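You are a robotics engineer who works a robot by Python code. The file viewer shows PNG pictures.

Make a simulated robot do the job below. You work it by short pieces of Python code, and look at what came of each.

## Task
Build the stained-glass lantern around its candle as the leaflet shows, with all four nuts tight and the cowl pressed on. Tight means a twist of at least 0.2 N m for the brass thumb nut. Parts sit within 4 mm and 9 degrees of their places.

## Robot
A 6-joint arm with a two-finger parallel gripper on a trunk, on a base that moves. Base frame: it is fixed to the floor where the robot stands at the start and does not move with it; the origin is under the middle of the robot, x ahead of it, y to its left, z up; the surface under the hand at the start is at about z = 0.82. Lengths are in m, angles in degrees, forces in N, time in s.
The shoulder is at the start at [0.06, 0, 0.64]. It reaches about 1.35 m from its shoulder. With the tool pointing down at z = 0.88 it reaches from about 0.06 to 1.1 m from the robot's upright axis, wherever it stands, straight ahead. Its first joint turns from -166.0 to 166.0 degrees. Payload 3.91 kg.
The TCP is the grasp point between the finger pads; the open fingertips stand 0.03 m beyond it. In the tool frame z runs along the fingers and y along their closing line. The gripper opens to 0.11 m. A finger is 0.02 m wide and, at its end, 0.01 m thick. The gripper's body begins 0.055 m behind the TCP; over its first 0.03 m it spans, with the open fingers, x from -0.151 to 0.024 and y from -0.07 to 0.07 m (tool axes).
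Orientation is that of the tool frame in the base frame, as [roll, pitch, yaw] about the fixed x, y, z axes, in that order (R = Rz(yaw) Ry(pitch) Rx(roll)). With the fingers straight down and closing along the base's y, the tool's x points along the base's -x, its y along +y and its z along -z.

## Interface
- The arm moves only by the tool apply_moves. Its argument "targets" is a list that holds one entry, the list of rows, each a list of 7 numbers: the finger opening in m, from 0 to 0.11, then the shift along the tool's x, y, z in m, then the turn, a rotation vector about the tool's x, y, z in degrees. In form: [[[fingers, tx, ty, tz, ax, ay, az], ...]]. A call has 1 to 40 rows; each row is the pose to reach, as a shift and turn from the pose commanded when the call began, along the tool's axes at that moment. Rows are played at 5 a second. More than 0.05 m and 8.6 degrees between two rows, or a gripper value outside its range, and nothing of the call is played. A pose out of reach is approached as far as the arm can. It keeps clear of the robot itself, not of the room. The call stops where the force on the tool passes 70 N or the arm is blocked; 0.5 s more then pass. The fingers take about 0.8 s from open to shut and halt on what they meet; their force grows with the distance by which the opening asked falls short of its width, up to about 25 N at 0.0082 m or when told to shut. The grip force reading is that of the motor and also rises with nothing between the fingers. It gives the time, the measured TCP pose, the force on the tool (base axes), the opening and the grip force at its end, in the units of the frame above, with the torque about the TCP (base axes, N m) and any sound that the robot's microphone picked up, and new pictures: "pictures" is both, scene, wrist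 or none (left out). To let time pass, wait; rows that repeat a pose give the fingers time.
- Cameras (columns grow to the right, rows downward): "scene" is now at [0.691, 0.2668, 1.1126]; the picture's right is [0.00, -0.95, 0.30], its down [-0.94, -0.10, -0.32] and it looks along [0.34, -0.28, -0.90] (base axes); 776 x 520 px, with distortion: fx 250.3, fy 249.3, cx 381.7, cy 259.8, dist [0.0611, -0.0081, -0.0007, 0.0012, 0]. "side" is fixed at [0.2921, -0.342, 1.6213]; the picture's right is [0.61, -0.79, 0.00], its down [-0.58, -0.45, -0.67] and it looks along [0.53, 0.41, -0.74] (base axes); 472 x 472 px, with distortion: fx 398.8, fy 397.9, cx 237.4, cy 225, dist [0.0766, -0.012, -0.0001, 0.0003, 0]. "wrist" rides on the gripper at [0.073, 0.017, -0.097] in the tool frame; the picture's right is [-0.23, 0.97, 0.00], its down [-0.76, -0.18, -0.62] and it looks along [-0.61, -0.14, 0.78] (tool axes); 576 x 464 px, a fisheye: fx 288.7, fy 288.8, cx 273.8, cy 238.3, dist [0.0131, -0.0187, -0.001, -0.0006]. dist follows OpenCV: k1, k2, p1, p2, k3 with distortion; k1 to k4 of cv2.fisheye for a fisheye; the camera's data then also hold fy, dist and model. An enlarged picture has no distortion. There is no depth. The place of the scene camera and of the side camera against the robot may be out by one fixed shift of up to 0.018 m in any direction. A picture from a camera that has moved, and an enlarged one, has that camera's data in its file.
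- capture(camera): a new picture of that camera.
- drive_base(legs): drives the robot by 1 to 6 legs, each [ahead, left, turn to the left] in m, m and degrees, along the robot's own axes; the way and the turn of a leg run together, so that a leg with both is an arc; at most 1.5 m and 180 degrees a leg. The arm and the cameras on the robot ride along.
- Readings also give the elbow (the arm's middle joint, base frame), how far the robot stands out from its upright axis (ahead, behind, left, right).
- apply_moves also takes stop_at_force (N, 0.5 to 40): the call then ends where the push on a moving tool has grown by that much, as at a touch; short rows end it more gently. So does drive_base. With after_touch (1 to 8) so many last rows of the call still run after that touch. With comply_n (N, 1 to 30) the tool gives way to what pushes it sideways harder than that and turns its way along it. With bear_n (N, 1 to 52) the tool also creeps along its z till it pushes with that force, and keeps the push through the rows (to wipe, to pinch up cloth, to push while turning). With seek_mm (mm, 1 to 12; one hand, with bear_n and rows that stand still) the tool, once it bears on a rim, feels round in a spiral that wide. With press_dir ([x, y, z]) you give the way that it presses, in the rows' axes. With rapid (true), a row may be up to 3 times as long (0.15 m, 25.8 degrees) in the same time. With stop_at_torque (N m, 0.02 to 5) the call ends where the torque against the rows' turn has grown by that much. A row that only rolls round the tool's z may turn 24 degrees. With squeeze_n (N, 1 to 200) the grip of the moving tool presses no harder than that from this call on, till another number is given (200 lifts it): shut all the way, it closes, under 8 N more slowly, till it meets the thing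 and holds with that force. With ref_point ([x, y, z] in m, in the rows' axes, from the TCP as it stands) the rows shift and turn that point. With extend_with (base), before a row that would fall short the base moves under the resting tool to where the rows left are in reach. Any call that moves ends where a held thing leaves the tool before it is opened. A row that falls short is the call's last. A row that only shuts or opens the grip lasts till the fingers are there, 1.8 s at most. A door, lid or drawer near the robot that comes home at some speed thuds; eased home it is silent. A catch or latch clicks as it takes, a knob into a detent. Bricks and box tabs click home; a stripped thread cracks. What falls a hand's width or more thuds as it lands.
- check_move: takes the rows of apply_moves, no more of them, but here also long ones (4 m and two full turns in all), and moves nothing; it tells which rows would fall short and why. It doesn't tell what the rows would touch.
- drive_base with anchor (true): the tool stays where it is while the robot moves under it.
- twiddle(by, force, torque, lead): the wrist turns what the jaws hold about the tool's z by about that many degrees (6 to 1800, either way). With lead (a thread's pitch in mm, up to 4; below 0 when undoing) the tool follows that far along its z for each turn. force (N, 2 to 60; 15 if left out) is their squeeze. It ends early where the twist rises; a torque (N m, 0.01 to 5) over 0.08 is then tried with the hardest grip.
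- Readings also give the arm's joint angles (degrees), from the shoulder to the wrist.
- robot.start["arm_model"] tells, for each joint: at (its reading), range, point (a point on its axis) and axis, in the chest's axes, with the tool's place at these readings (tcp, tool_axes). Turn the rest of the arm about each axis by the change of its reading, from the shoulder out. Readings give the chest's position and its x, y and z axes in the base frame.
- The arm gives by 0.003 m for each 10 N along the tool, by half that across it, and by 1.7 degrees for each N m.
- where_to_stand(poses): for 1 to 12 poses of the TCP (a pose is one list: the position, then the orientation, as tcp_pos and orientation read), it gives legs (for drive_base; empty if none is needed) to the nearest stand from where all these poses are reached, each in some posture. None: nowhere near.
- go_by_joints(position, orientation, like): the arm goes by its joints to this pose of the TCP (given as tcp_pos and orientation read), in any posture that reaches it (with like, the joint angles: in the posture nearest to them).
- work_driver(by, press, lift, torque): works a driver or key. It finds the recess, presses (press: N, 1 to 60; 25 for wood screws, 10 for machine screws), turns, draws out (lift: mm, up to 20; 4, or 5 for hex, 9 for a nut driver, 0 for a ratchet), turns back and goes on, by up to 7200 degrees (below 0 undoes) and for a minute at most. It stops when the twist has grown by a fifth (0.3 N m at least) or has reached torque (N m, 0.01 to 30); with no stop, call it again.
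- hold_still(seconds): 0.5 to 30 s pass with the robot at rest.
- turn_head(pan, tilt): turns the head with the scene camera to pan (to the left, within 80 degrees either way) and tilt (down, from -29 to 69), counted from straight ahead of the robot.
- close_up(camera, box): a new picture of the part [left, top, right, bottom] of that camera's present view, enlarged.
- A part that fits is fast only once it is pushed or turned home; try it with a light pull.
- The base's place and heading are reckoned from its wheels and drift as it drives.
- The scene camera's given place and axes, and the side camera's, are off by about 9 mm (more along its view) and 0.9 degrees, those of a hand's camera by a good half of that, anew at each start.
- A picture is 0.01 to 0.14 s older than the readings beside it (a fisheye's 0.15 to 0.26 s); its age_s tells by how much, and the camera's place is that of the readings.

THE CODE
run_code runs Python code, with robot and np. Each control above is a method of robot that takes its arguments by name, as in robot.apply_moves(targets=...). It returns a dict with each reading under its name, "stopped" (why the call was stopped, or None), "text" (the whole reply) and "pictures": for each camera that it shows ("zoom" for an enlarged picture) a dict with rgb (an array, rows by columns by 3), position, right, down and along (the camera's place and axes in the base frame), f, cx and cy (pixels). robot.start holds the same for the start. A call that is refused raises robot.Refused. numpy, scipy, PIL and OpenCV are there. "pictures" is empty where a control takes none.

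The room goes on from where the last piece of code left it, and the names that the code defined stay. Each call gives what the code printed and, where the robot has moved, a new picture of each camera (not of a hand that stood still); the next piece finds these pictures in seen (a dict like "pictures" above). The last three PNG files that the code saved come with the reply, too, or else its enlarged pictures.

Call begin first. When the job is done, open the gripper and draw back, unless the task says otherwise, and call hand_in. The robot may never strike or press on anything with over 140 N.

Request:
begin()

```text
The code runs in /workdir/runs/start0.
clock: 0.0
tcp_pos: [0.542, 0.2966, 1.0834]
orientation: [-179.9, -0.1, 180.0]
wrist_force: [0.2, 0.0, 0.2]
moment: [-0.03, 0.01, 0.02]
finger_gap: 0.11
grasp_force: 0.0
joint angles: [-31.8, -2.8, 0.0, 91.8, 0.0, 90.9, 31.8]
elbow: [0.0722, 0.0091, 1.2337]
robot x, y, heading: [-0.0002, -0.0003, 0.1]
stands out: [0.695, 0.305, 0.368, 0.305]
chest position: [0.0619, 0.0007, 0.6385]
chest axes: [[1.0, 0.0, -0.0025], [0.0, 1.0, -0.001], [0.0025, 0.001, 1.0]]
head pan, tilt: [-17.3, -19.8]
at 0 s; pictures: scene, wrist, side
```

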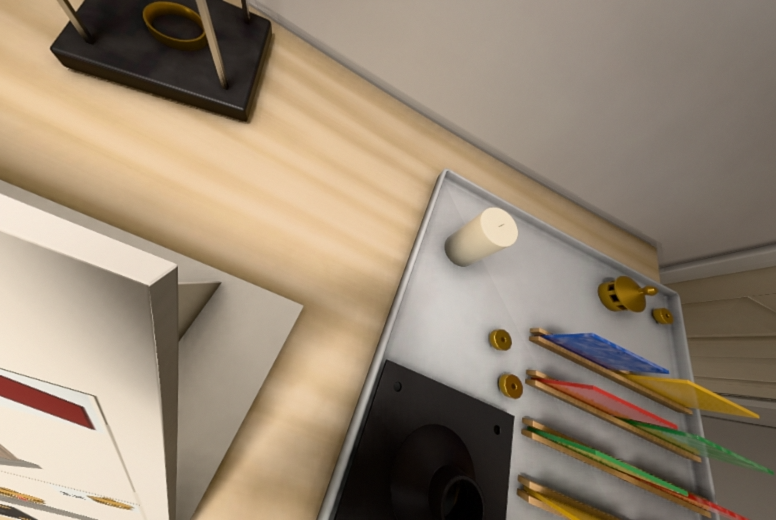

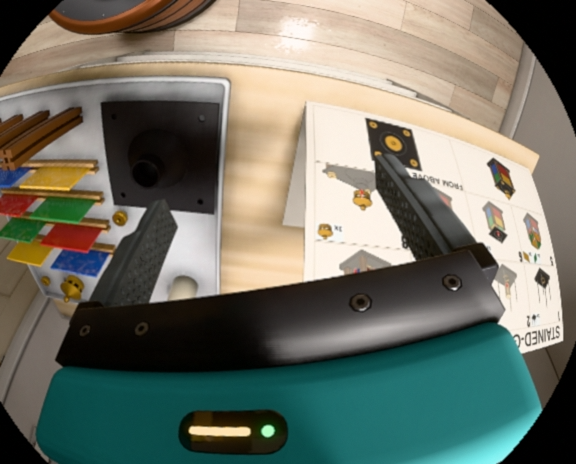

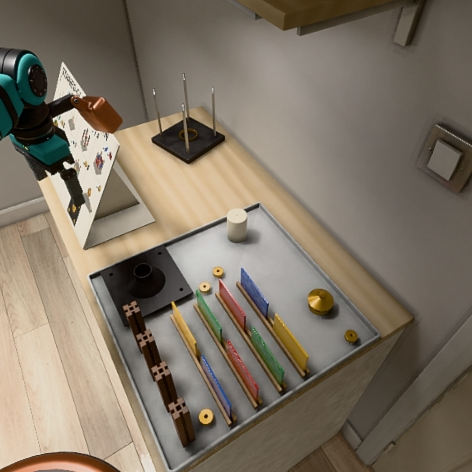

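```python
print({k:v for k,v in robot.start.items() if k not in('pictures','text')})
for k,p in robot.start['pictures'].items():
    print(k,{a:b for a,b in p.items() if a!='rgb'})
r=robot.close_up(camera='side',box=[70,200,400,472])
print(r['text'])
print({a:b for a,b in r['pictures']['zoom'].items() if a!='rgb'})
r=robot.close_up(camera='wrist',box=[290,80,576,360])
r=robot.close_up(camera='side',box=[130,60,250,180])
```

```text
{'stopped': None, 'clock': 0.0, 'tcp_pos': [0.542, 0.2966, 1.0834], 'orientation': [-179.9, -0.1, 180.0], 'wrist_force': [0.2, 0.0, 0.2], 'moment': [-0.03, 0.01, 0.02], 'finger_gap': 0.11, 'grasp_force': 0.0, 'joint angles': [-31.8, -2.8, 0.0, 91.8, 0.0, 90.9, 31.8], 'elbow': [0.0722, 0.0091, 1.2337], 'robot x, y, heading': [-0.0002, -0.0003, 0.1], 'stands out': [0.695, 0.305, 0.368, 0.305], 'chest position': [0.0619, 0.0007, 0.6385], 'chest axes': [[1.0, 0.0, -0.0025], [0.0, 1.0, -0.001], [0.0025, 0.001, 1.0]], 'head pan, tilt': [-17.3, -19.8], 'arm_model': {'at': [-31.82, -2.84, 0.0, 91.81, -0.05, 90.95, 31.82], 'range': [[-164.0, 164.0], [-84.0, 118.0], [0.0, 0.0], [2.0, 147.0], [-164.0, 164.0], [-115.0, 115.0], [-172.0, 172.0]], 'point': [[-0.0012, -0.0005, -0.1493], [-0.0016, -0.0006, 0.0007], [-0.0095, -0.0054, 0.1783], [0.0112, 0.0077, 0.5951], [0.1591, 0.0995, 0.6449], [0.4752, 0.2957, 0.6525], [0.4755, 0.2958, 0.5825]], 'axis': [[0.0025, 0.001, -1.0], [-0.5273, 0.8497, -0.0005], [0.0, 0.0, 0.0], [-0.5273, 0.8497, -0.0005], [0.8495, 0.5272, 0.0205], [-0.5273, 0.8497, -0.0013], [0.0041, 0.001, -1.0]], 'slides': [False, False, False, False, False, False, False], 'tcp': [0.4761, 0.2959, 0.4475], 'tool_axes': [[-1.0, -0.0001, -0.0041], [-0.0001, 1.0, 0.001], [0.0041, 0.001, -1.0]]}}
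scene {'position': array([0.691 , 0.2668, 1.1126]), 'right': array([ 3.000e-04, -9.545e-01,  2.982e-01]), 'down': array([-0.9412, -0.101 , -0.3223]), 'along': array([ 0.3378, -0.2806, -0.8984]), 'f': 250.3, 'cx': 381.7, 'cy': 259.8, 'fy': 249.3, 'dist': array([ 0.0611, -0.0081, -0.0007,  0.0012,  0.    ]), 'model': 'radial', 'age_s': 0.038}
wrist {'position': array([0.4677, 0.3151, 1.1803]), 'right': array([ 0.2256,  0.9743, -0.0019]), 'down': array([ 0.7627, -0.1753,  0.6225]), 'along': array([ 0.6061, -0.1418, -0.7826]), 'f': 288.7, 'cx': 273.8, 'cy': 238.3, 'fy': 288.8, 'dist': array([ 0.0131, -0.0187, -0.001 , -0.0006]), 'model': 'fisheye', 'age_s': 0.215}
side {'position': array([ 0.2921, -0.342 ,  1.6213]), 'right': array([ 0.6137, -0.7896,  0.    ]), 'down': array([-0.5849, -0.4546, -0.6718]), 'along': array([ 0.5304,  0.4123, -0.7407]), 'f': 398.8, 'cx': 237.4, 'cy': 225.0, 'fy': 397.9, 'dist': array([ 0.0766, -0.012 , -0.0001,  0.0003,  0.    ]), 'model': 'radial', 'age_s': 0.127}
1.45 times; it has an f, cx and cy of its own
{'position': array([ 0.2921, -0.342 ,  1.6213]), 'right': array([ 0.6137, -0.7896,  0.    ]), 'down': array([-0.5849, -0.4546, -0.6718]), 'along': array([ 0.5304,  0.4123, -0.7407]), 'f': 577.7, 'cx': 239.3, 'cy': 119.1, 'age_s': 0.127}
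at 0 s; pictures: 002_zoom.png, 003_zoom.png, 004_zoom.png
```

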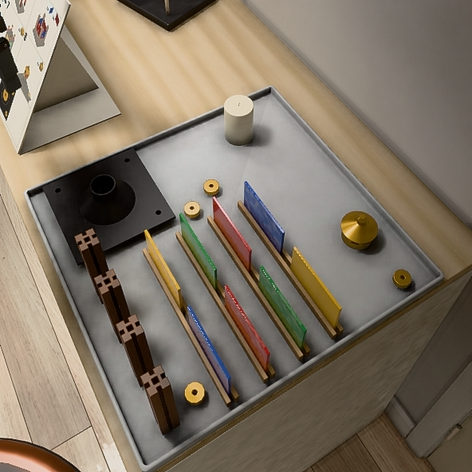

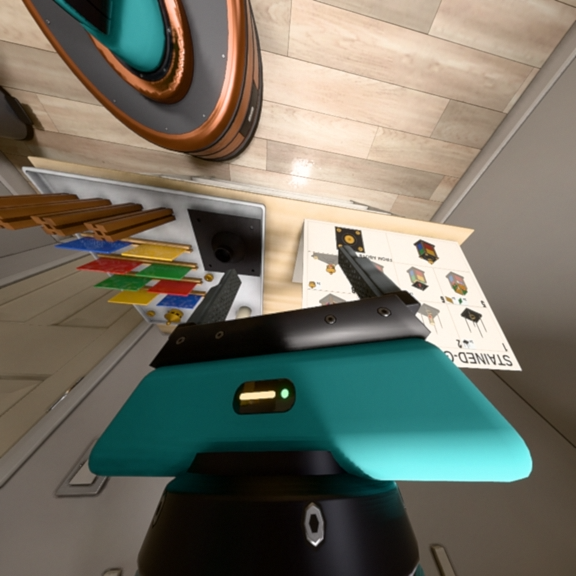

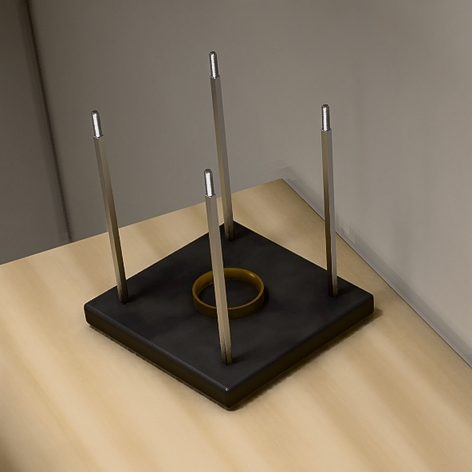

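```python
import numpy as np, cv2, json
from scipy.spatial.transform import Rotation as Rot
from PIL import Image
np.set_printoptions(precision=4,suppress=True,linewidth=160)
def Rm(o): return Rot.from_euler('xyz',o,degrees=True).as_matrix()
def eul(R): return Rot.from_matrix(R).as_euler('xyz',degrees=True)
def camR(p): return np.array([p['right'],p['down'],p['along']],float).T
def ray(p,uv):
    uv=np.array(uv,float).reshape(-1,1,2)
    K=np.array([[p['f'],0,p['cx']],[0,p.get('fy',p['f']),p['cy']],[0,0,1]])
    m=p.get('model')
    if m=='fisheye':
        xd=(uv[:,0,0]-K[0,2])/K[0,0]; yd=(uv[:,0,1]-K[1,2])/K[1,1]
        td=np.hypot(xd,yd); th=td.copy(); k=p['dist']
        for _ in range(30): th=td/(1+k[0]*th**2+k[1]*th**4+k[2]*th**6+k[3]*th**8)
        s=np.sin(th)/np.maximum(td,1e-9)
        d=np.stack([xd*s,yd*s,np.cos(th)],1)
    else:
        n=cv2.undistortPoints(uv,K,np.array(p['dist'],float) if m=='radial' else None).reshape(-1,2)
        d=np.c_[n,np.ones(len(n))]
    d=d@camR(p).T
    d/=np.linalg.norm(d,axis=1,keepdims=True)
    return d[0] if len(d)==1 else d
def proj(p,X):
    X=np.array(X,float).reshape(-1,3)
    c=(X-np.array(p['position']))@camR(p)
    m=p.get('model'); fx=p['f']; fy=p.get('fy',fx)
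    if m=='fisheye':
        r=np.hypot(c[:,0],c[:,1]); th=np.arctan2(r,c[:,2]); k=p['dist']
        td=th*(1+k[0]*th**2+k[1]*th**4+k[2]*th**6+k[3]*th**8)
        x=c[:,0]*td/np.maximum(r,1e-12); y=c[:,1]*td/np.maximum(r,1e-12)
    else:
        x=c[:,0]/c[:,2]; y=c[:,1]/c[:,2]
        if m=='radial':
            k1,k2,p1,p2,k3=p['dist']; r2=x*x+y*y; g=1+k1*r2+k2*r2*r2+k3*r2**3
            x,y=x*g+2*p1*x*y+p2*(r2+2*x*x), y*g+p1*(r2+2*y*y)+2*p2*x*y
    o=np.stack([fx*x+p['cx'],fy*y+p['cy']],1)
    return o[0] if len(o)==1 else o
def onz(p,uv,z):
    d=np.atleast_2d(ray(p,uv)); o=np.array(p['position'])
    X=o+d*((z-o[2])/d[:,2:3])
    return X[0] if len(X)==1 else X
def tri(obs):
    A=np.zeros((3,3)); b=np.zeros(3)
    for p,uv in obs:
        d=ray(p,uv); M=np.eye(3)-np.outer(d,d); A+=M; b+=M@np.array(p['position'])
    X=np.linalg.solve(A,b)
    res=[np.linalg.norm(np.cross(X-np.array(p['position']),ray(p,uv))) for p,uv in obs]
    return X,np.array(res)*1000
S0=robot.start['pictures']
sd=S0['side']
for n,uv in dict(leafFL=(82,249),leafBR=(155,222),base1=(152,139),base2=(189,163),base3=(225,139),tray1=(90,276),tray2=(260,204),tray3=(380,338),candle=(237,235),cowl=(320,308),table=(413,318),table2=(203,107)).items():
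    print(n,onz(sd,uv,0.82))
print(tri([(sd,(237,214)),(S0['scene'],(499,227))]))
print(tri([(sd,(260,204)),(S0['scene'],(445,171))]))
print(tri([(sd,(82,249)),(S0['wrist'],(307,101))]))
print(tri([(sd,(121,143)),(S0['scene'],(177,265))]))
```

```text
leafFL [0.5579 0.3656 0.82  ]
leafBR [0.7369 0.288  0.82  ]
base1 [0.9979 0.5686 0.82  ]
base2 [0.9809 0.3865 0.82  ]
base3 [1.1489 0.3768 0.82  ]
tray1 [0.517  0.2822 0.82  ]
tray2 [0.9693 0.1029 0.82  ]
tray3 [ 0.7951 -0.3359  0.82  ]
candle [0.8369 0.0828 0.82  ]
cowl [ 0.7797 -0.2003  0.82  ]
table [ 0.8844 -0.3721  0.82  ]
table2 [1.2516 0.564  0.82  ]
(array([0.8201, 0.0721, 0.9171]), array([3.4852, 3.4852]))
(array([0.9426, 0.0862, 0.8484]), array([2.0692, 2.0692]))
(array([0.5427, 0.3354, 0.854 ]), array([3.7909, 3.7909]))
(array([0.6863, 0.2649, 1.1207]), array([2.8499, 2.8499]))
at 0 s; pictures: none, as the robot has not moved
```

```python
ST={'last':robot.start}
def upd(r):
    if 'tcp_pos' in r: ST['last']=r
    return r
def cur():
    r=ST['last']; return np.array(r['tcp_pos'],float),Rm(r['orientation'])
CMD={'p':np.array(robot.start['tcp_pos']),'R':Rm(robot.start['orientation']),'g':0.11}
def sync():
    CMD['p'],CMD['R']=cur()
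def brief(r):
    print('t',r.get('clock'),'p',r.get('tcp_pos'),'o',r.get('orientation'),'F',r.get('wrist_force'),'M',r.get('moment'),'gap',r.get('finger_gap'),'gf',r.get('grasp_force'),'STOP:' if r.get('stopped') else '',r.get('stopped') or '', {k:v for k,v in r.items() if 'sound' in k or 'mean' in k or 'heard' in k})
def mkrows(p0,R0,wps,g,step=0.04,astep=7.5):
    rows=[]; pa,Ra=p0,R0
    for (pb,Rb) in wps:
        rv=Rot.from_matrix(Ra.T@Rb).as_rotvec()
        n=int(max(1,np.ceil(np.linalg.norm(pb-pa)/step-1e-9),np.ceil(np.degrees(np.linalg.norm(rv))/astep-1e-9)))
        for i in range(1,n+1):
            s=i/n; p=pa+(pb-pa)*s; R=Ra@Rot.from_rotvec(rv*s).as_matrix()
            rows.append([float(g)]+list(map(float,R0.T@(p-p0)))+list(map(float,np.degrees(Rot.from_matrix(R0.T@R).as_rotvec()))))
        pa,Ra=pb,Rb
    return rows
def move(p=None,R=None,g=None,step=0.04,astep=7.5,hold=0,quiet=False,fromcmd=False,**kw):
    if not fromcmd: sync()
    p0,R0=CMD['p'],CMD['R']
    p=p0 if p is None else np.array(p,float); R=R0 if R is None else R
    g=CMD['g'] if g is None else g
    rows=mkrows(p0,R0,[(p,R)],g,step,astep)
    if len(rows)+hold>40:
        rv=Rot.from_matrix(R0.T@R).as_rotvec()
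        r=move((p0+p)/2,R0@Rot.from_rotvec(rv/2).as_matrix(),g,step,astep,0,True,True,**kw)
        if r['stopped']: 
            brief(r); return r
        return move(p,R,g,step,astep,hold,quiet,True,**kw)
    rows+= [rows[-1]]*hold
    r=upd(robot.apply_moves(targets=[rows],**kw))
    CMD['p'],CMD['R'],CMD['g']=p,R,g
    if r['stopped']: sync()
    if not quiet: brief(r)
    return r
def chk(p,R):
    p0,R0=cur()
    rows=mkrows(p0,R0,[(np.array(p,float),R)],CMD['g'],step=0.1,astep=20)
    print(robot.check_move(targets=[rows])['text'])
RD=Rm([180,0,180])
def Rz(a): return Rot.from_euler('z',a,degrees=True).as_matrix()
def Ry(a): return Rot.from_euler('y',a,degrees=True).as_matrix()
def Rx(a): return Rot.from_euler('x',a,degrees=True).as_matrix()
def save(p,name,scale=1):
    im=Image.fromarray(p['rgb'] if isinstance(p,dict) else p)
    if scale!=1: im=im.resize((int(im.width*scale),int(im.height*scale)),Image.LANCZOS)
    im.save(name)
r=move([0.45,0.30,1.15],RD)
r=move([0.30,0.47,1.15],RD)
r=upd(robot.turn_head(pan=0,tilt=-29))
print(r['text'])
```

```text
t 2.0 p [0.4493, 0.299, 1.1511] o [-179.9, -0.1, 180.0] F [0.7, 0.1, 0.1] M [0.01, 0.0, -0.02] gap 0.11 gf 0.0   {}
t 3.8 p [0.2981, 0.4707, 1.1484] o [180.0, 0.2, 179.9] F [-0.1, -0.2, 0.5] M [0.02, 0.01, 0.01] gap 0.11 gf 0.1   {}
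clock: 5.0
tcp_pos: [0.298, 0.4712, 1.1484]
orientation: [179.8, 0.0, 180.0]
wrist_force: [-0.7, 0.7, -0.1]
moment: [-0.03, -0.01, 0.01]
finger_gap: 0.11
grasp_force: 0.1
joint angles: [-63.3, -5.4, 0.0, 87.5, 0.0, 97.6, 63.3]
elbow: [0.0578, -0.0083, 1.2338]
robot x, y, heading: [-0.0002, -0.0003, 0.1]
stands out: [0.462, 0.305, 0.543, 0.305]
chest position: [0.0608, 0.0003, 0.6404]
chest axes: [[1.0, 0.0, -0.0017], [0.0, 1.0, -0.0014], [0.0017, 0.0014, 1.0]]
head pan, tilt: [0.0, -28.6]
at 5 s; pictures: scene, wrist, side
```

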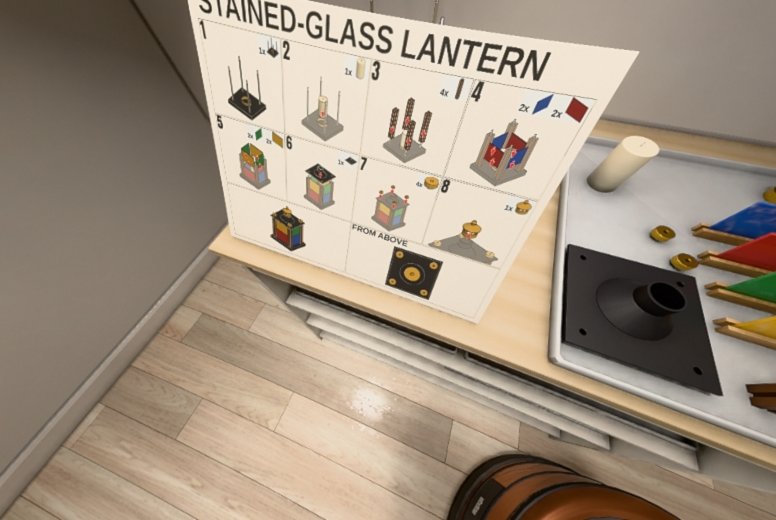

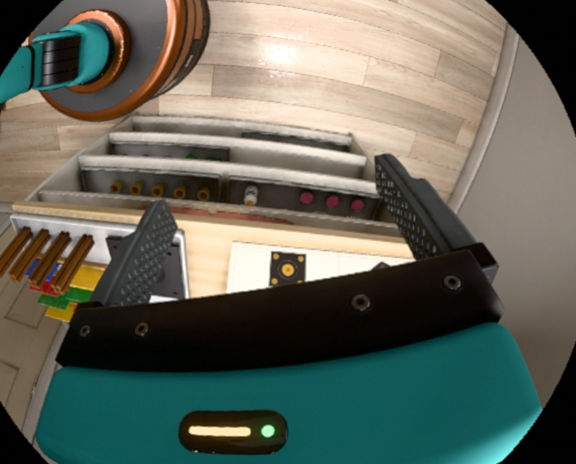

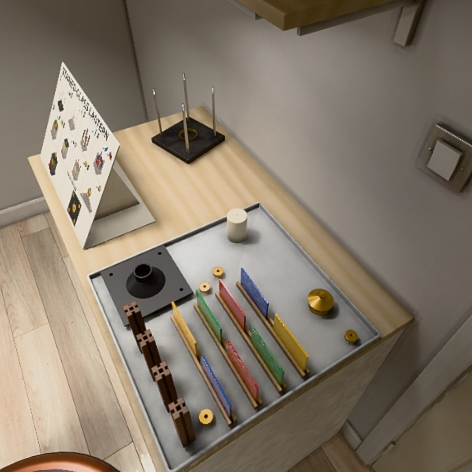

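```python
r=move([0.33,0.50,0.98],Ry(-40)@RD)
r=robot.capture(camera='scene'); p=r['pictures']['scene']; LEAF=p
print({a:b for a,b in p.items() if a!='rgb'})
```

```text
t 6.8 p [0.3318, 0.4999, 0.982] o [-179.8, 40.0, -179.9] F [-0.3, -1.2, 1.3] M [-0.02, 0.02, 0.01] gap 0.11 gf 0.0   {}
{'position': array([0.4347, 0.5003, 1.115 ]), 'right': array([-0.0004, -1.    ,  0.0017]), 'down': array([-0.3673, -0.0015, -0.9301]), 'along': array([ 0.9301, -0.001 , -0.3673]), 'f': 250.3, 'cx': 381.7, 'cy': 259.8, 'fy': 249.3, 'dist': array([ 0.0611, -0.0081, -0.0007,  0.0012,  0.    ]), 'model': 'radial', 'age_s': 0.032}
at 7 s; pictures: scene, wrist, side
```

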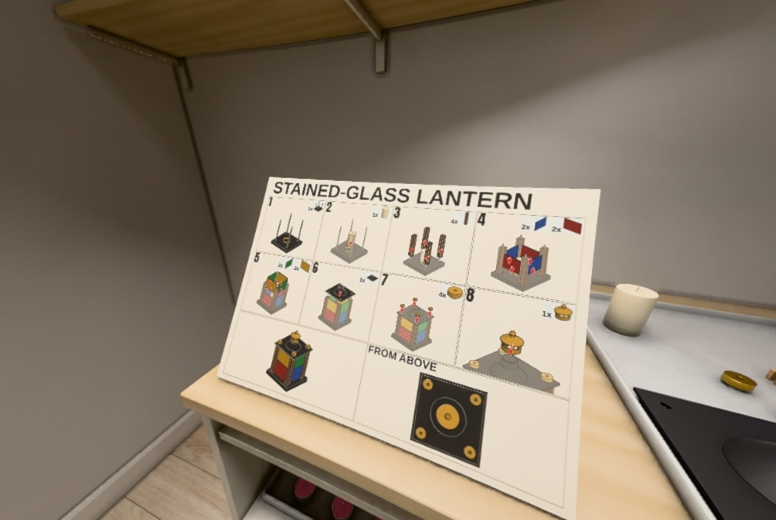

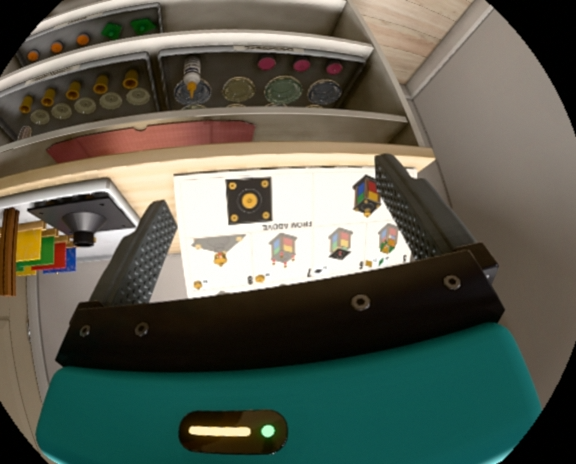

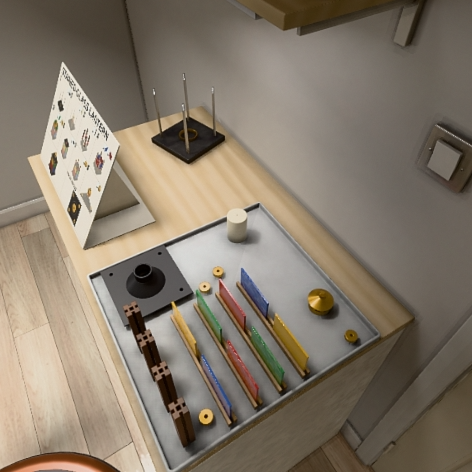

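```python
for i,b in enumerate([[250,190,400,280],[380,200,590,310],[235,250,385,340]]):
    z=robot.close_up(camera='scene',box=b)['pictures']['zoom']; print(z['rgb'].shape)
```

```text
(519, 776, 3)
(519, 776, 3)
(519, 776, 3)
at 7 s; pictures: 012_zoom.png, 013_zoom.png, 014_zoom.png
```

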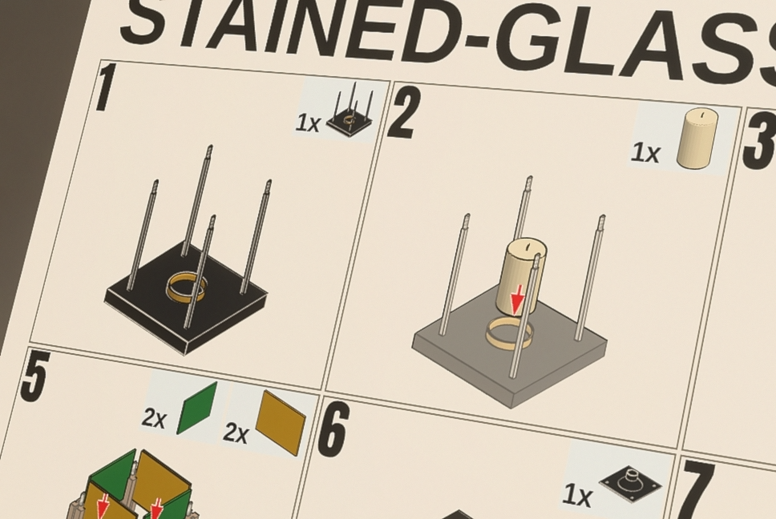

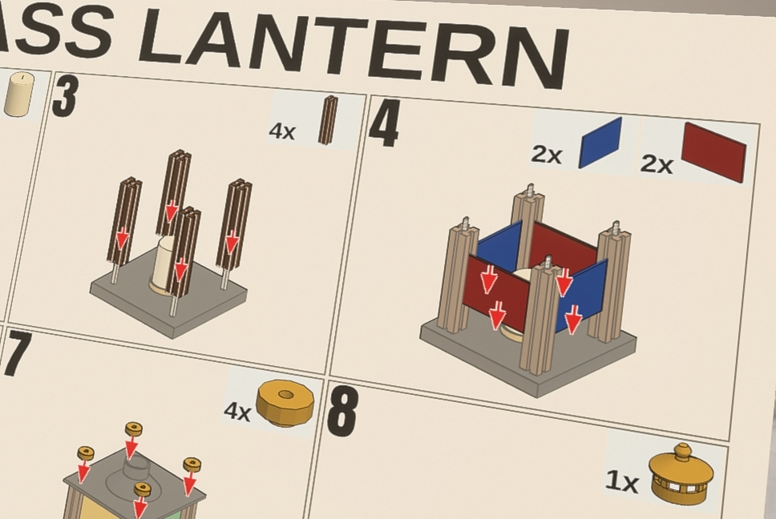

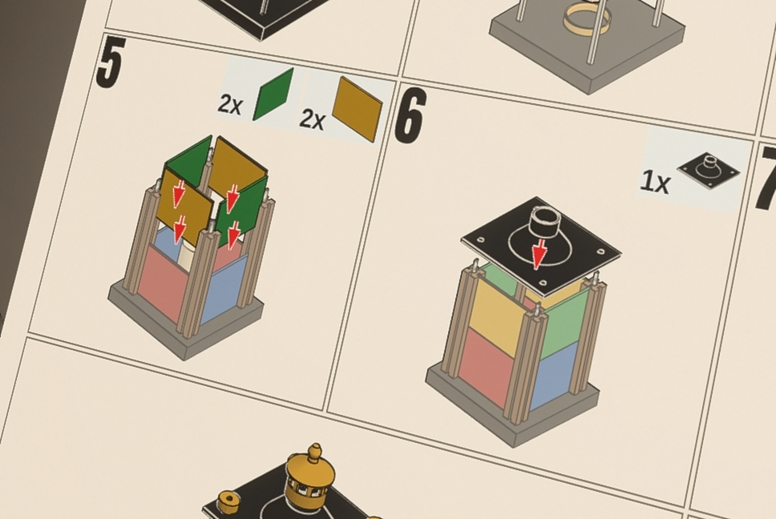

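```python
for i,b in enumerate([[370,270,580,400],[245,320,335,400],[390,355,510,475]]):
    z=robot.close_up(camera='scene',box=b)['pictures']['zoom']; print(z['rgb'].shape)
```

```text
(519, 776, 3)
(519, 776, 3)
(519, 776, 3)
at 7 s; pictures: 015_zoom.png, 016_zoom.png, 017_zoom.png
```

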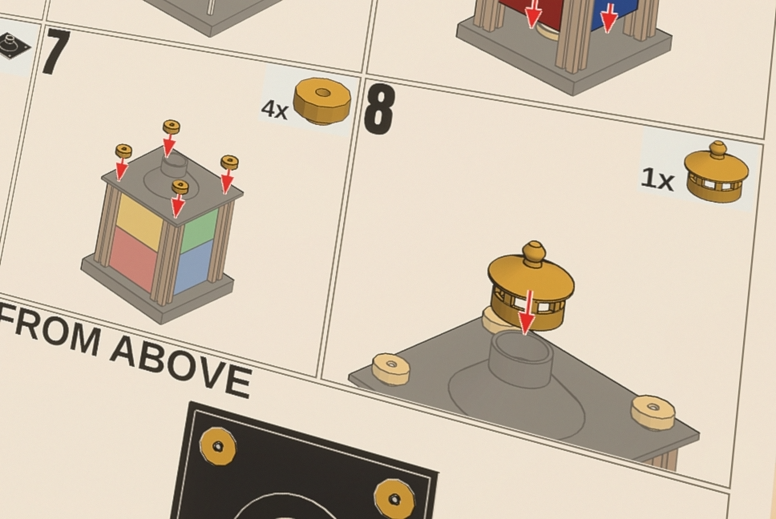

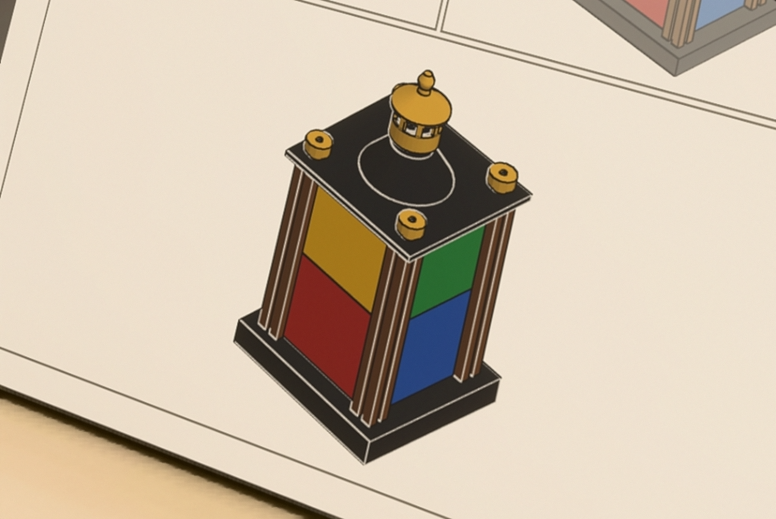

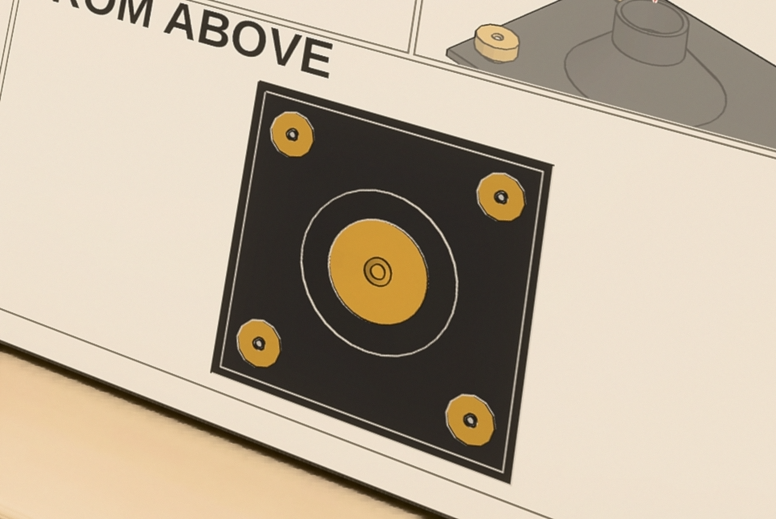

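```python
for n,a,b in [('TL',(270,177),(63,62)),('TR',(601,189),(121,144)),('BL',(218,378),(40,160)),('tableFL',(181,395),(28,157)),('candle',(634,289),(237,214)),('bracket_bot',(380,72),(402,44)),('bracketL',(186,90),(402,44))]:
    print(n,tri([(LEAF,a),(sd,b)]))
r=move([0.30,0.30,1.15],Ry(-50)@RD)
```

```text
TL (array([0.8448, 0.6762, 1.0964]), array([7.8617, 7.8617]))
TR (array([0.6979, 0.2907, 1.0913]), array([6.2451, 6.2451]))
BL (array([0.686 , 0.709 , 0.8541]), array([1.3485, 1.3485]))
tableFL (array([0.6686, 0.742 , 0.8536]), array([6.053, 6.053]))
candle (array([0.8289, 0.077 , 0.9084]), array([1.7973, 1.7973]))
bracket_bot (array([1.3869, 0.2427, 1.2479]), array([285.7361, 285.7361]))
bracketL (array([0.4908, 0.0949, 1.2768]), array([416.7656, 416.7656]))
t 9.6 p [0.2993, 0.2989, 1.1483] o [179.4, 50.1, 179.7] F [0.3, 0.1, 0.2] M [-0.02, -0.01, 0.01] gap 0.11 gf 0.1   {}
at 10 s; pictures: scene, wrist, side
```

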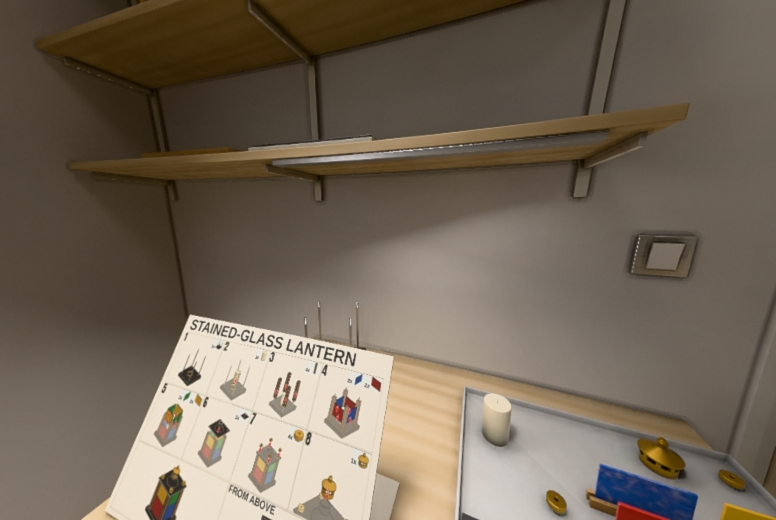

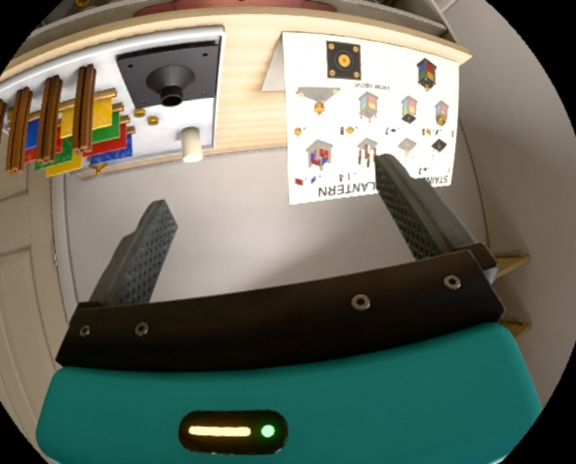

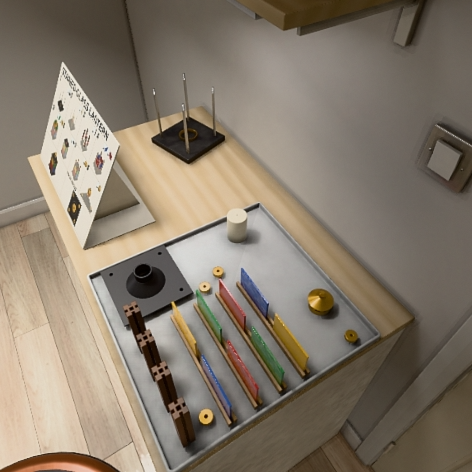

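```python
A=seen['scene']
print({a:b for a,b in A.items() if a!='rgb'})
for n,obs in [('bracketR',[(A,(580,197)),(sd,(402,44))]),('shelf corner bottom',[(A,(686,119)),(sd,(283,31))]),('bracketM',[(A,(320,201)),(LEAF,(380,72))]),('bracketL',[(A,(175,200)),(LEAF,(186,90))]),
 ('shelfL',[(A,(72,169)),(LEAF,(68,26))]),('switch',[(A,(665,256)),(sd,(445,160))]),
 ('rodL',[(A,(305,317)),(sd,(154,89))]),('rodB',[(A,(318,302)),(sd,(184,73))]),('rodR',[(A,(357,302)),(sd,(213,87))]),('rodF',[(A,(350,317)),(sd,(183,104))]),
 ('TL',[(A,(190,315)),(sd,(63,62)),(LEAF,(270,177))]),('TR',[(A,(393,355)),(sd,(121,144)),(LEAF,(601,189))]),('trayc',[(A,(465,388)),(sd,(260,204))])]:
    print(n,tri(obs))
```

```text
{'position': array([0.3773, 0.2994, 1.2971]), 'right': array([ 0.0023, -1.    , -0.0066]), 'down': array([-0.1985,  0.006 , -0.9801]), 'along': array([ 0.9801,  0.0036, -0.1984]), 'f': 250.3, 'cx': 381.7, 'cy': 259.8, 'fy': 249.3, 'dist': array([ 0.0611, -0.0081, -0.0007,  0.0012,  0.    ]), 'model': 'radial', 'age_s': 0.042}
bracketR (array([ 0.9838, -0.1457,  1.3211]), array([4.5798, 4.5798]))
shelf corner bottom (array([ 0.7371, -0.0698,  1.4036]), array([5.8499, 5.8499]))
bracketM (array([1.2358, 0.5057, 1.324 ]), array([0.7517, 0.7517]))
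bracketL (array([1.5303, 1.1993, 1.3343]), array([0.3033, 0.3033]))
shelfL (array([1.2898, 1.3013, 1.4161]), array([8.6683, 8.6683]))
switch (array([ 0.9231, -0.2869,  1.1925]), array([1.9776, 1.9776]))
rodL (array([0.9882, 0.5022, 1.0244]), array([1.7759, 1.7759]))
rodB (array([1.1139, 0.5017, 1.0194]), array([4.1883, 4.1883]))
rodR (array([1.1055, 0.3799, 1.0205]), array([3.0959, 3.0959]))
rodF (array([0.9828, 0.3847, 1.0246]), array([0.7517, 0.7517]))
TL (array([0.8448, 0.6751, 1.096 ]), array([1.9479, 8.7604, 6.9917]))
TR (array([0.6986, 0.288 , 1.0927]), array([2.9772, 6.2704, 6.9083]))
trayc (array([0.9514, 0.0909, 0.843 ]), array([1.234, 1.234]))
at 10 s; pictures: none, as the robot has not moved
```

```python
r=move([0.35,0.1,1.15],RD)
r=move([0.58,0.0,1.10],RD)
r=upd(robot.turn_head(pan=0,tilt=10))
print(r['text'])
print({a:b for a,b in r['pictures']['scene'].items() if a!='rgb'})
z=robot.close_up(camera='side',box=[0,130,300,430])
```

```text
t 11.6 p [0.3492, 0.1012, 1.1504] o [179.8, 0.1, -179.9] F [0.2, 0.3, -0.1] M [0.01, -0.02, -0.03] gap 0.11 gf 0.0   {}
t 13.7 p [0.5816, -0.0019, 1.1005] o [-179.8, 0.1, 180.0] F [-0.2, 0.0, 0.3] M [0.0, 0.01, 0.0] gap 0.11 gf 0.0   {}
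clock: 15.2
tcp_pos: [0.5819, -0.0017, 1.1002]
orientation: [-179.7, 0.1, 180.0]
wrist_force: [0.1, 0.0, -0.5]
moment: [-0.03, 0.0, 0.0]
finger_gap: 0.11
grasp_force: 0.1
joint angles: [0.1, -7.0, 0.0, 94.1, -0.3, 92.6, 0.0]
elbow: [0.035, 0.0025, 1.2333]
robot x, y, heading: [-0.0002, -0.0003, 0.1]
stands out: [0.702, 0.305, 0.305, 0.305]
chest position: [0.061, -0.0002, 0.6388]
chest axes: [[1.0, 0.0, -0.0024], [0.0, 1.0, 0.0], [0.0024, 0.0, 1.0]]
head pan, tilt: [0.1, 10.1]
{'position': array([ 0.6701, -0.0016,  1.1076]), 'right': array([-0.0017, -1.    ,  0.0039]), 'down': array([-0.985 ,  0.0024,  0.1725]), 'along': array([-0.1725, -0.0036, -0.985 ]), 'f': 250.3, 'cx': 381.7, 'cy': 259.8, 'fy': 249.3, 'dist': array([ 0.0611, -0.0081, -0.0007,  0.0012,  0.    ]), 'model': 'radial', 'age_s': 0.028}
at 15 s; pictures: scene, wrist, side, 023_zoom.png
```

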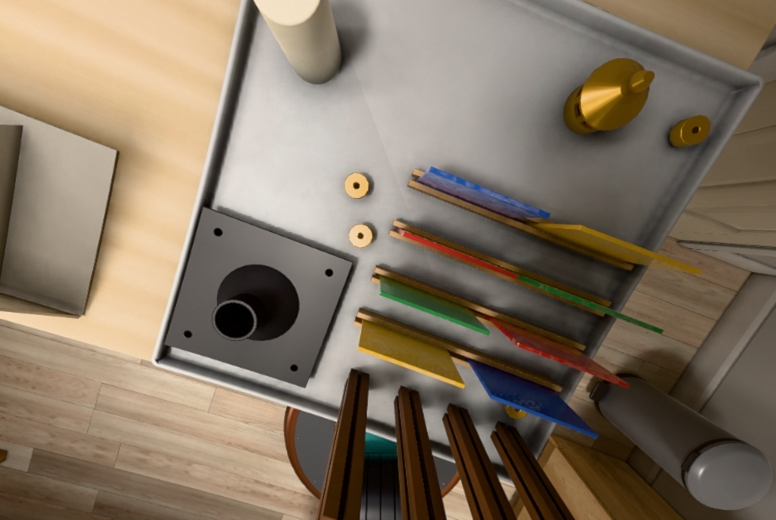

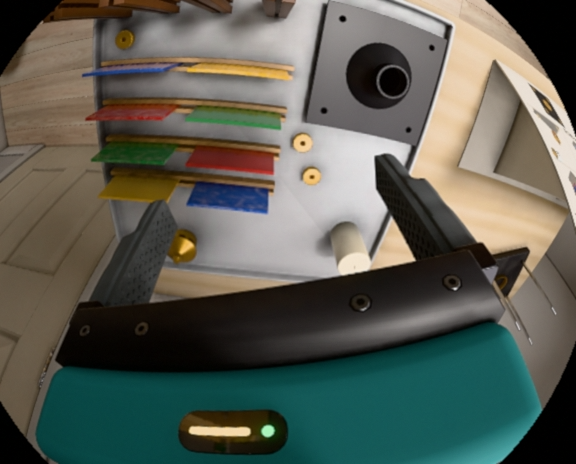

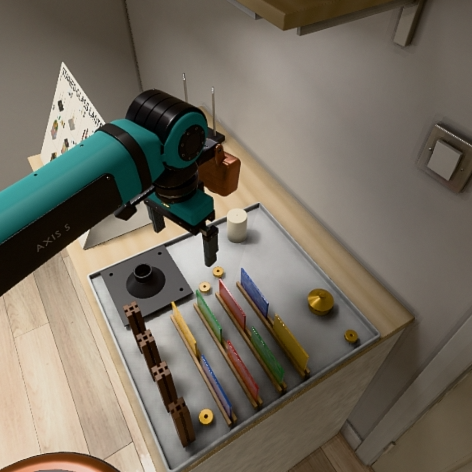

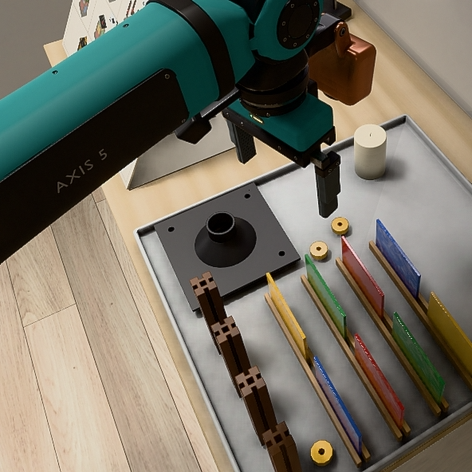

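```python
import time
B=seen['scene']; Bw=seen['wrist']
r=upd(robot.turn_head(pan=0,tilt=-29))
r=move([0.52,0.0,1.20],Rz(-38)@RD)
z=robot.close_up(camera='side',box=[0,60,300,360]); Z1=z['pictures']['zoom']; T1=cur()
```

```text
t 18.5 p [0.5173, 0.0009, 1.2015] o [179.9, -0.2, 141.6] F [0.7, 1.3, -0.1] M [0.03, 0.04, 0.01] gap 0.11 gf 0.1   {}
at 18 s; pictures: scene, wrist, side, 027_zoom.png
```

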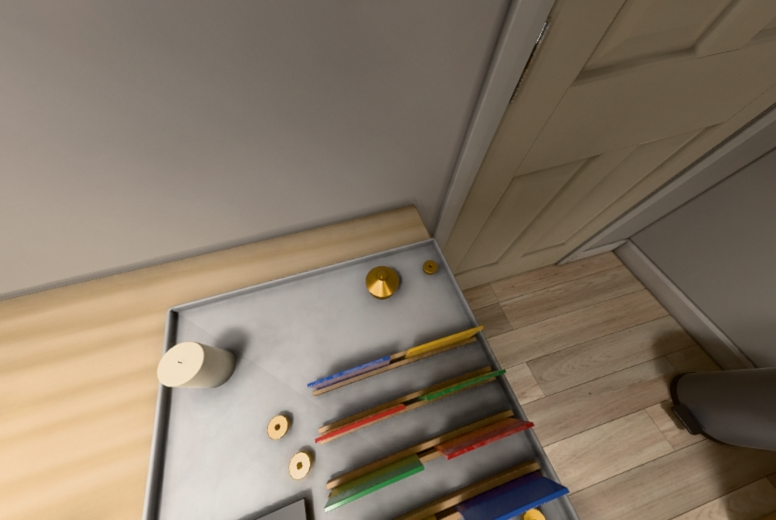

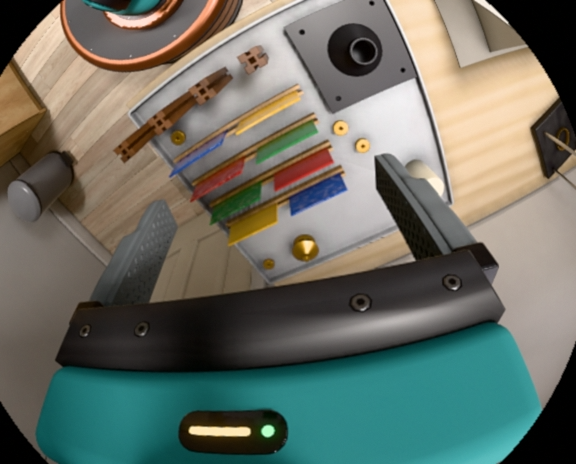

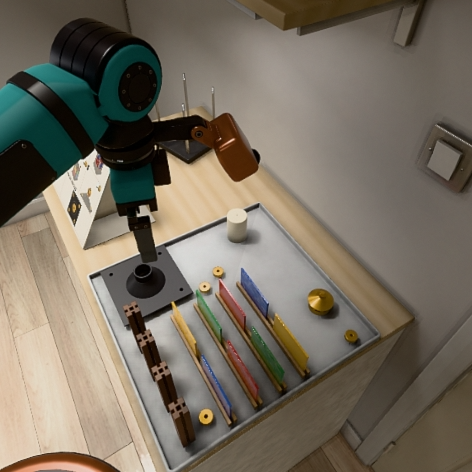

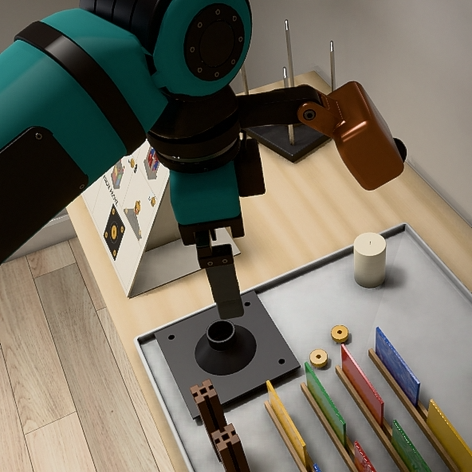

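```python
def onplane(p,uv,P0,nrm):
    d=ray(p,uv); o=np.array(p['position']); return o+d*((P0-o)@nrm/(d@nrm))
p0,R0=T1
s=seen['side']
print('tcp',proj(s,p0),'scenecam',proj(s,seen['scene']['position']),'wristcam',proj(s,seen['wrist']['position']),'wristctr',proj(s,p0-0.205*R0[:,2]))
print(R0.T@(seen['scene']['position']-p0))
for n,uv in dict(lens=(258,158),boxbot=(238,180),boxtop=(224,113),hinge=(200,133),brk=(195,117),sidebox=(168,185),sideboxtop=(166,150),wristtop=(100,17),wristtopnear=(140,40),wristctr=(137,87),tip=(147,260),tealL=(110,175),tealR=(152,175)).items():
    print(n,[ (y,R0.T@(onplane(s,uv,p0+y*R0[:,1],R0[:,1])-p0)) for y in (0,-0.04)])
```

```text
tcp [144.5906 221.0992] scenecam [256.315  184.4252] wristcam [ 69.1111 168.2284] wristctr [110.2758  87.1546]
[-0.1644  0.0005 -0.0355]
lens [(0, array([-0.1646,  0.    , -0.0835])), (-0.04, array([-0.1519, -0.04  , -0.1165]))]
boxbot [(0, array([-0.1371,  0.    , -0.05  ])), (-0.04, array([-0.1271, -0.04  , -0.0864]))]
boxtop [(0, array([-0.1195,  0.    , -0.1583])), (-0.04, array([-0.1112, -0.04  , -0.1841]))]
hinge [(0, array([-0.0892,  0.    , -0.1353])), (-0.04, array([-0.0839, -0.04  , -0.1633]))]
brk [(0, array([-0.0848,  0.    , -0.158 ])), (-0.04, array([-0.08  , -0.04  , -0.1838]))]
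sidebox [(0, array([-0.0409, -0.    , -0.0608])), (-0.04, array([-0.0403, -0.04  , -0.0961]))]
sideboxtop [(0, array([-0.0457, -0.    , -0.1174])), (-0.04, array([-0.0447, -0.04  , -0.1472]))]
wristtop [(0, array([-0.007 , -0.    , -0.2717])), (-0.04, array([-0.0097, -0.04  , -0.2863]))]
wristtopnear [(0, array([-0.0384, -0.    , -0.2491])), (-0.04, array([-0.0381, -0.04  , -0.2659]))]
wristctr [(0, array([-0.0266, -0.    , -0.2022])), (-0.04, array([-0.0274, -0.04  , -0.2236]))]
tip [(0, array([ 0.0109, -0.    ,  0.0884])), (-0.04, array([ 0.0064, -0.04  ,  0.0385]))]
tealL [(0, array([ 0.0269,  0.    , -0.0914])), (-0.04, array([ 0.0208, -0.04  , -0.1237]))]
tealR [(0, array([-0.0231,  0.    , -0.0817])), (-0.04, array([-0.0243, -0.04  , -0.115 ]))]
at 18 s; pictures: none, as the robot has not moved
```

```python
r=move([0.36,0.0,1.20],Rz(-22)@RD)
r=upd(robot.turn_head(pan=0,tilt=5))
C1=r['pictures']['scene']; save(C1,'c1.png')
r=move([0.27,0.36,1.20],Rz(-22)@RD)
C2=robot.capture(camera='scene')['pictures']['scene']
```

```text
t 19.9 p [0.3583, -0.0009, 1.2006] o [-179.9, 0.2, 157.9] F [-0.8, 0.0, 0.4] M [-0.01, -0.01, -0.01] gap 0.11 gf 0.1   {}
t 24.3 p [0.2729, 0.3602, 1.2007] o [-179.6, -0.1, 158.4] F [-0.3, 0.2, 0.1] M [0.0, 0.0, 0.02] gap 0.11 gf 0.2   {}
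at 24 s; pictures: scene, wrist, side, c1.png
```

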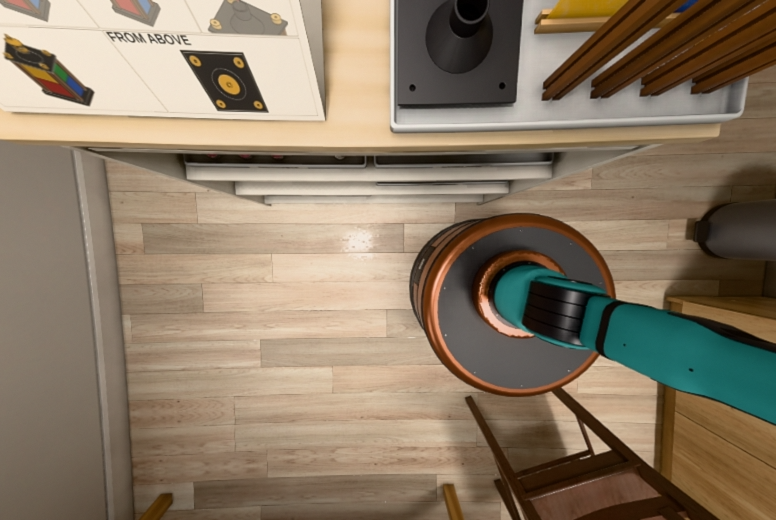

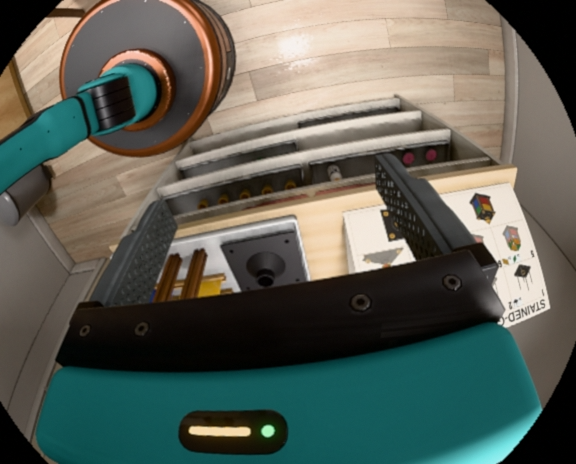

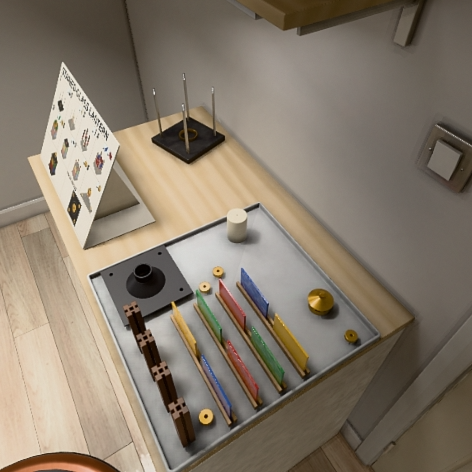

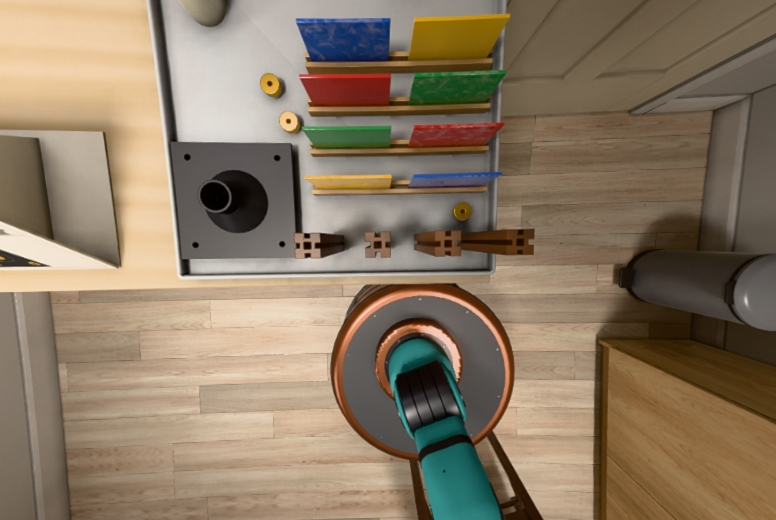

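```python
N=np.array([np.cos(np.radians(22)),-np.sin(np.radians(22)),0]); T=np.array([np.sin(np.radians(22)),np.cos(np.radians(22)),0])
def nt(X): return np.array([X@N,X@T,X[2]])
for n,uv,z in [('chairleg',(468,398),0),('chairleg2',(556,390),0),('legA',(448,486),0),('legB',(168,495),0),('cabL',(266,204),0),('cabR',(510,201),0),('wall',(116,300),0),('edge1',(10,139),.83),('edge2',(380,144),.83),('edge3',(715,137),.83)]:
    print(n,nt(onz(C2,uv,z)))
for uv in [(5,292),(300,291),(490,281)]: print(nt(onz(C1,uv,.83)))
print(nt(tri([(C1,(181,277)),(C2,(392,131))])[0]),nt(tri([(C1,(120,267)),(C2,(325,121))])[0]),nt(tri([(C1,(195,244)),(C2,(412,87))])[0]))
```

```text
chairleg [-0.5811 -0.0068  0.    ]
chairleg2 [-0.5275 -0.4301  0.    ]
legA [-1.0361  0.0867  0.    ]
legB [-1.0577  1.4671  0.    ]
cabL [0.3694 0.9703 0.    ]
cabR [ 0.3912 -0.1695  0.    ]
wall [-0.0862  1.6592  0.    ]
edge1 [0.3416 0.9295 0.83  ]
edge2 [0.3515 0.4377 0.83  ]
edge3 [ 0.3541 -0.0159  0.83  ]
[0.3548 0.6638 0.83  ]
[0.3525 0.257  0.83  ]
[ 0.3675 -0.03    0.83  ]
[0.372  0.4231 0.8329] [0.3874 0.5191 0.8198] [0.4222 0.396  0.8415]
at 24 s; pictures: none, as the robot has not moved
```

```python
r=move([0.38,0.0,1.22],RD)
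d=-0.03*N+0.65*T
r=upd(robot.drive_base(legs=[[float(-0.02*N[0]),float(-0.02*N[1]),0],[float((d+0.02*N)[0]),float((d+0.02*N)[1]),0],[0,0,-21.5]]))
print(r['text'])
```

```text
t 27.8 p [0.379, 0.0019, 1.2188] o [179.8, -0.1, 179.8] F [-0.7, 0.0, 0.7] M [-0.01, -0.04, 0.0] gap 0.11 gf 0.0   {}
clock: 32.8
tcp_pos: [0.5671, 0.4538, 1.2198]
orientation: [179.8, 0.0, 156.9]
wrist_force: [-0.2, 0.0, 0.6]
moment: [-0.02, 0.0, 0.0]
finger_gap: 0.11
grasp_force: 0.0
joint angles: [-0.1, -22.7, 0.0, 93.9, 0.3, 108.9, 0.4]
elbow: [0.1058, 0.6461, 1.2046]
robot x, y, heading: [0.2165, 0.5983, -22.8]
stands out: [0.501, 0.305, 0.305, 0.305]
chest position: [0.2733, 0.5745, 0.6409]
chest axes: [[0.9219, -0.3875, -0.001], [0.3875, 0.9219, 0.0], [0.0009, -0.0004, 1.0]]
head pan, tilt: [0.1, 4.9]
at 33 s; pictures: scene, wrist, side
```

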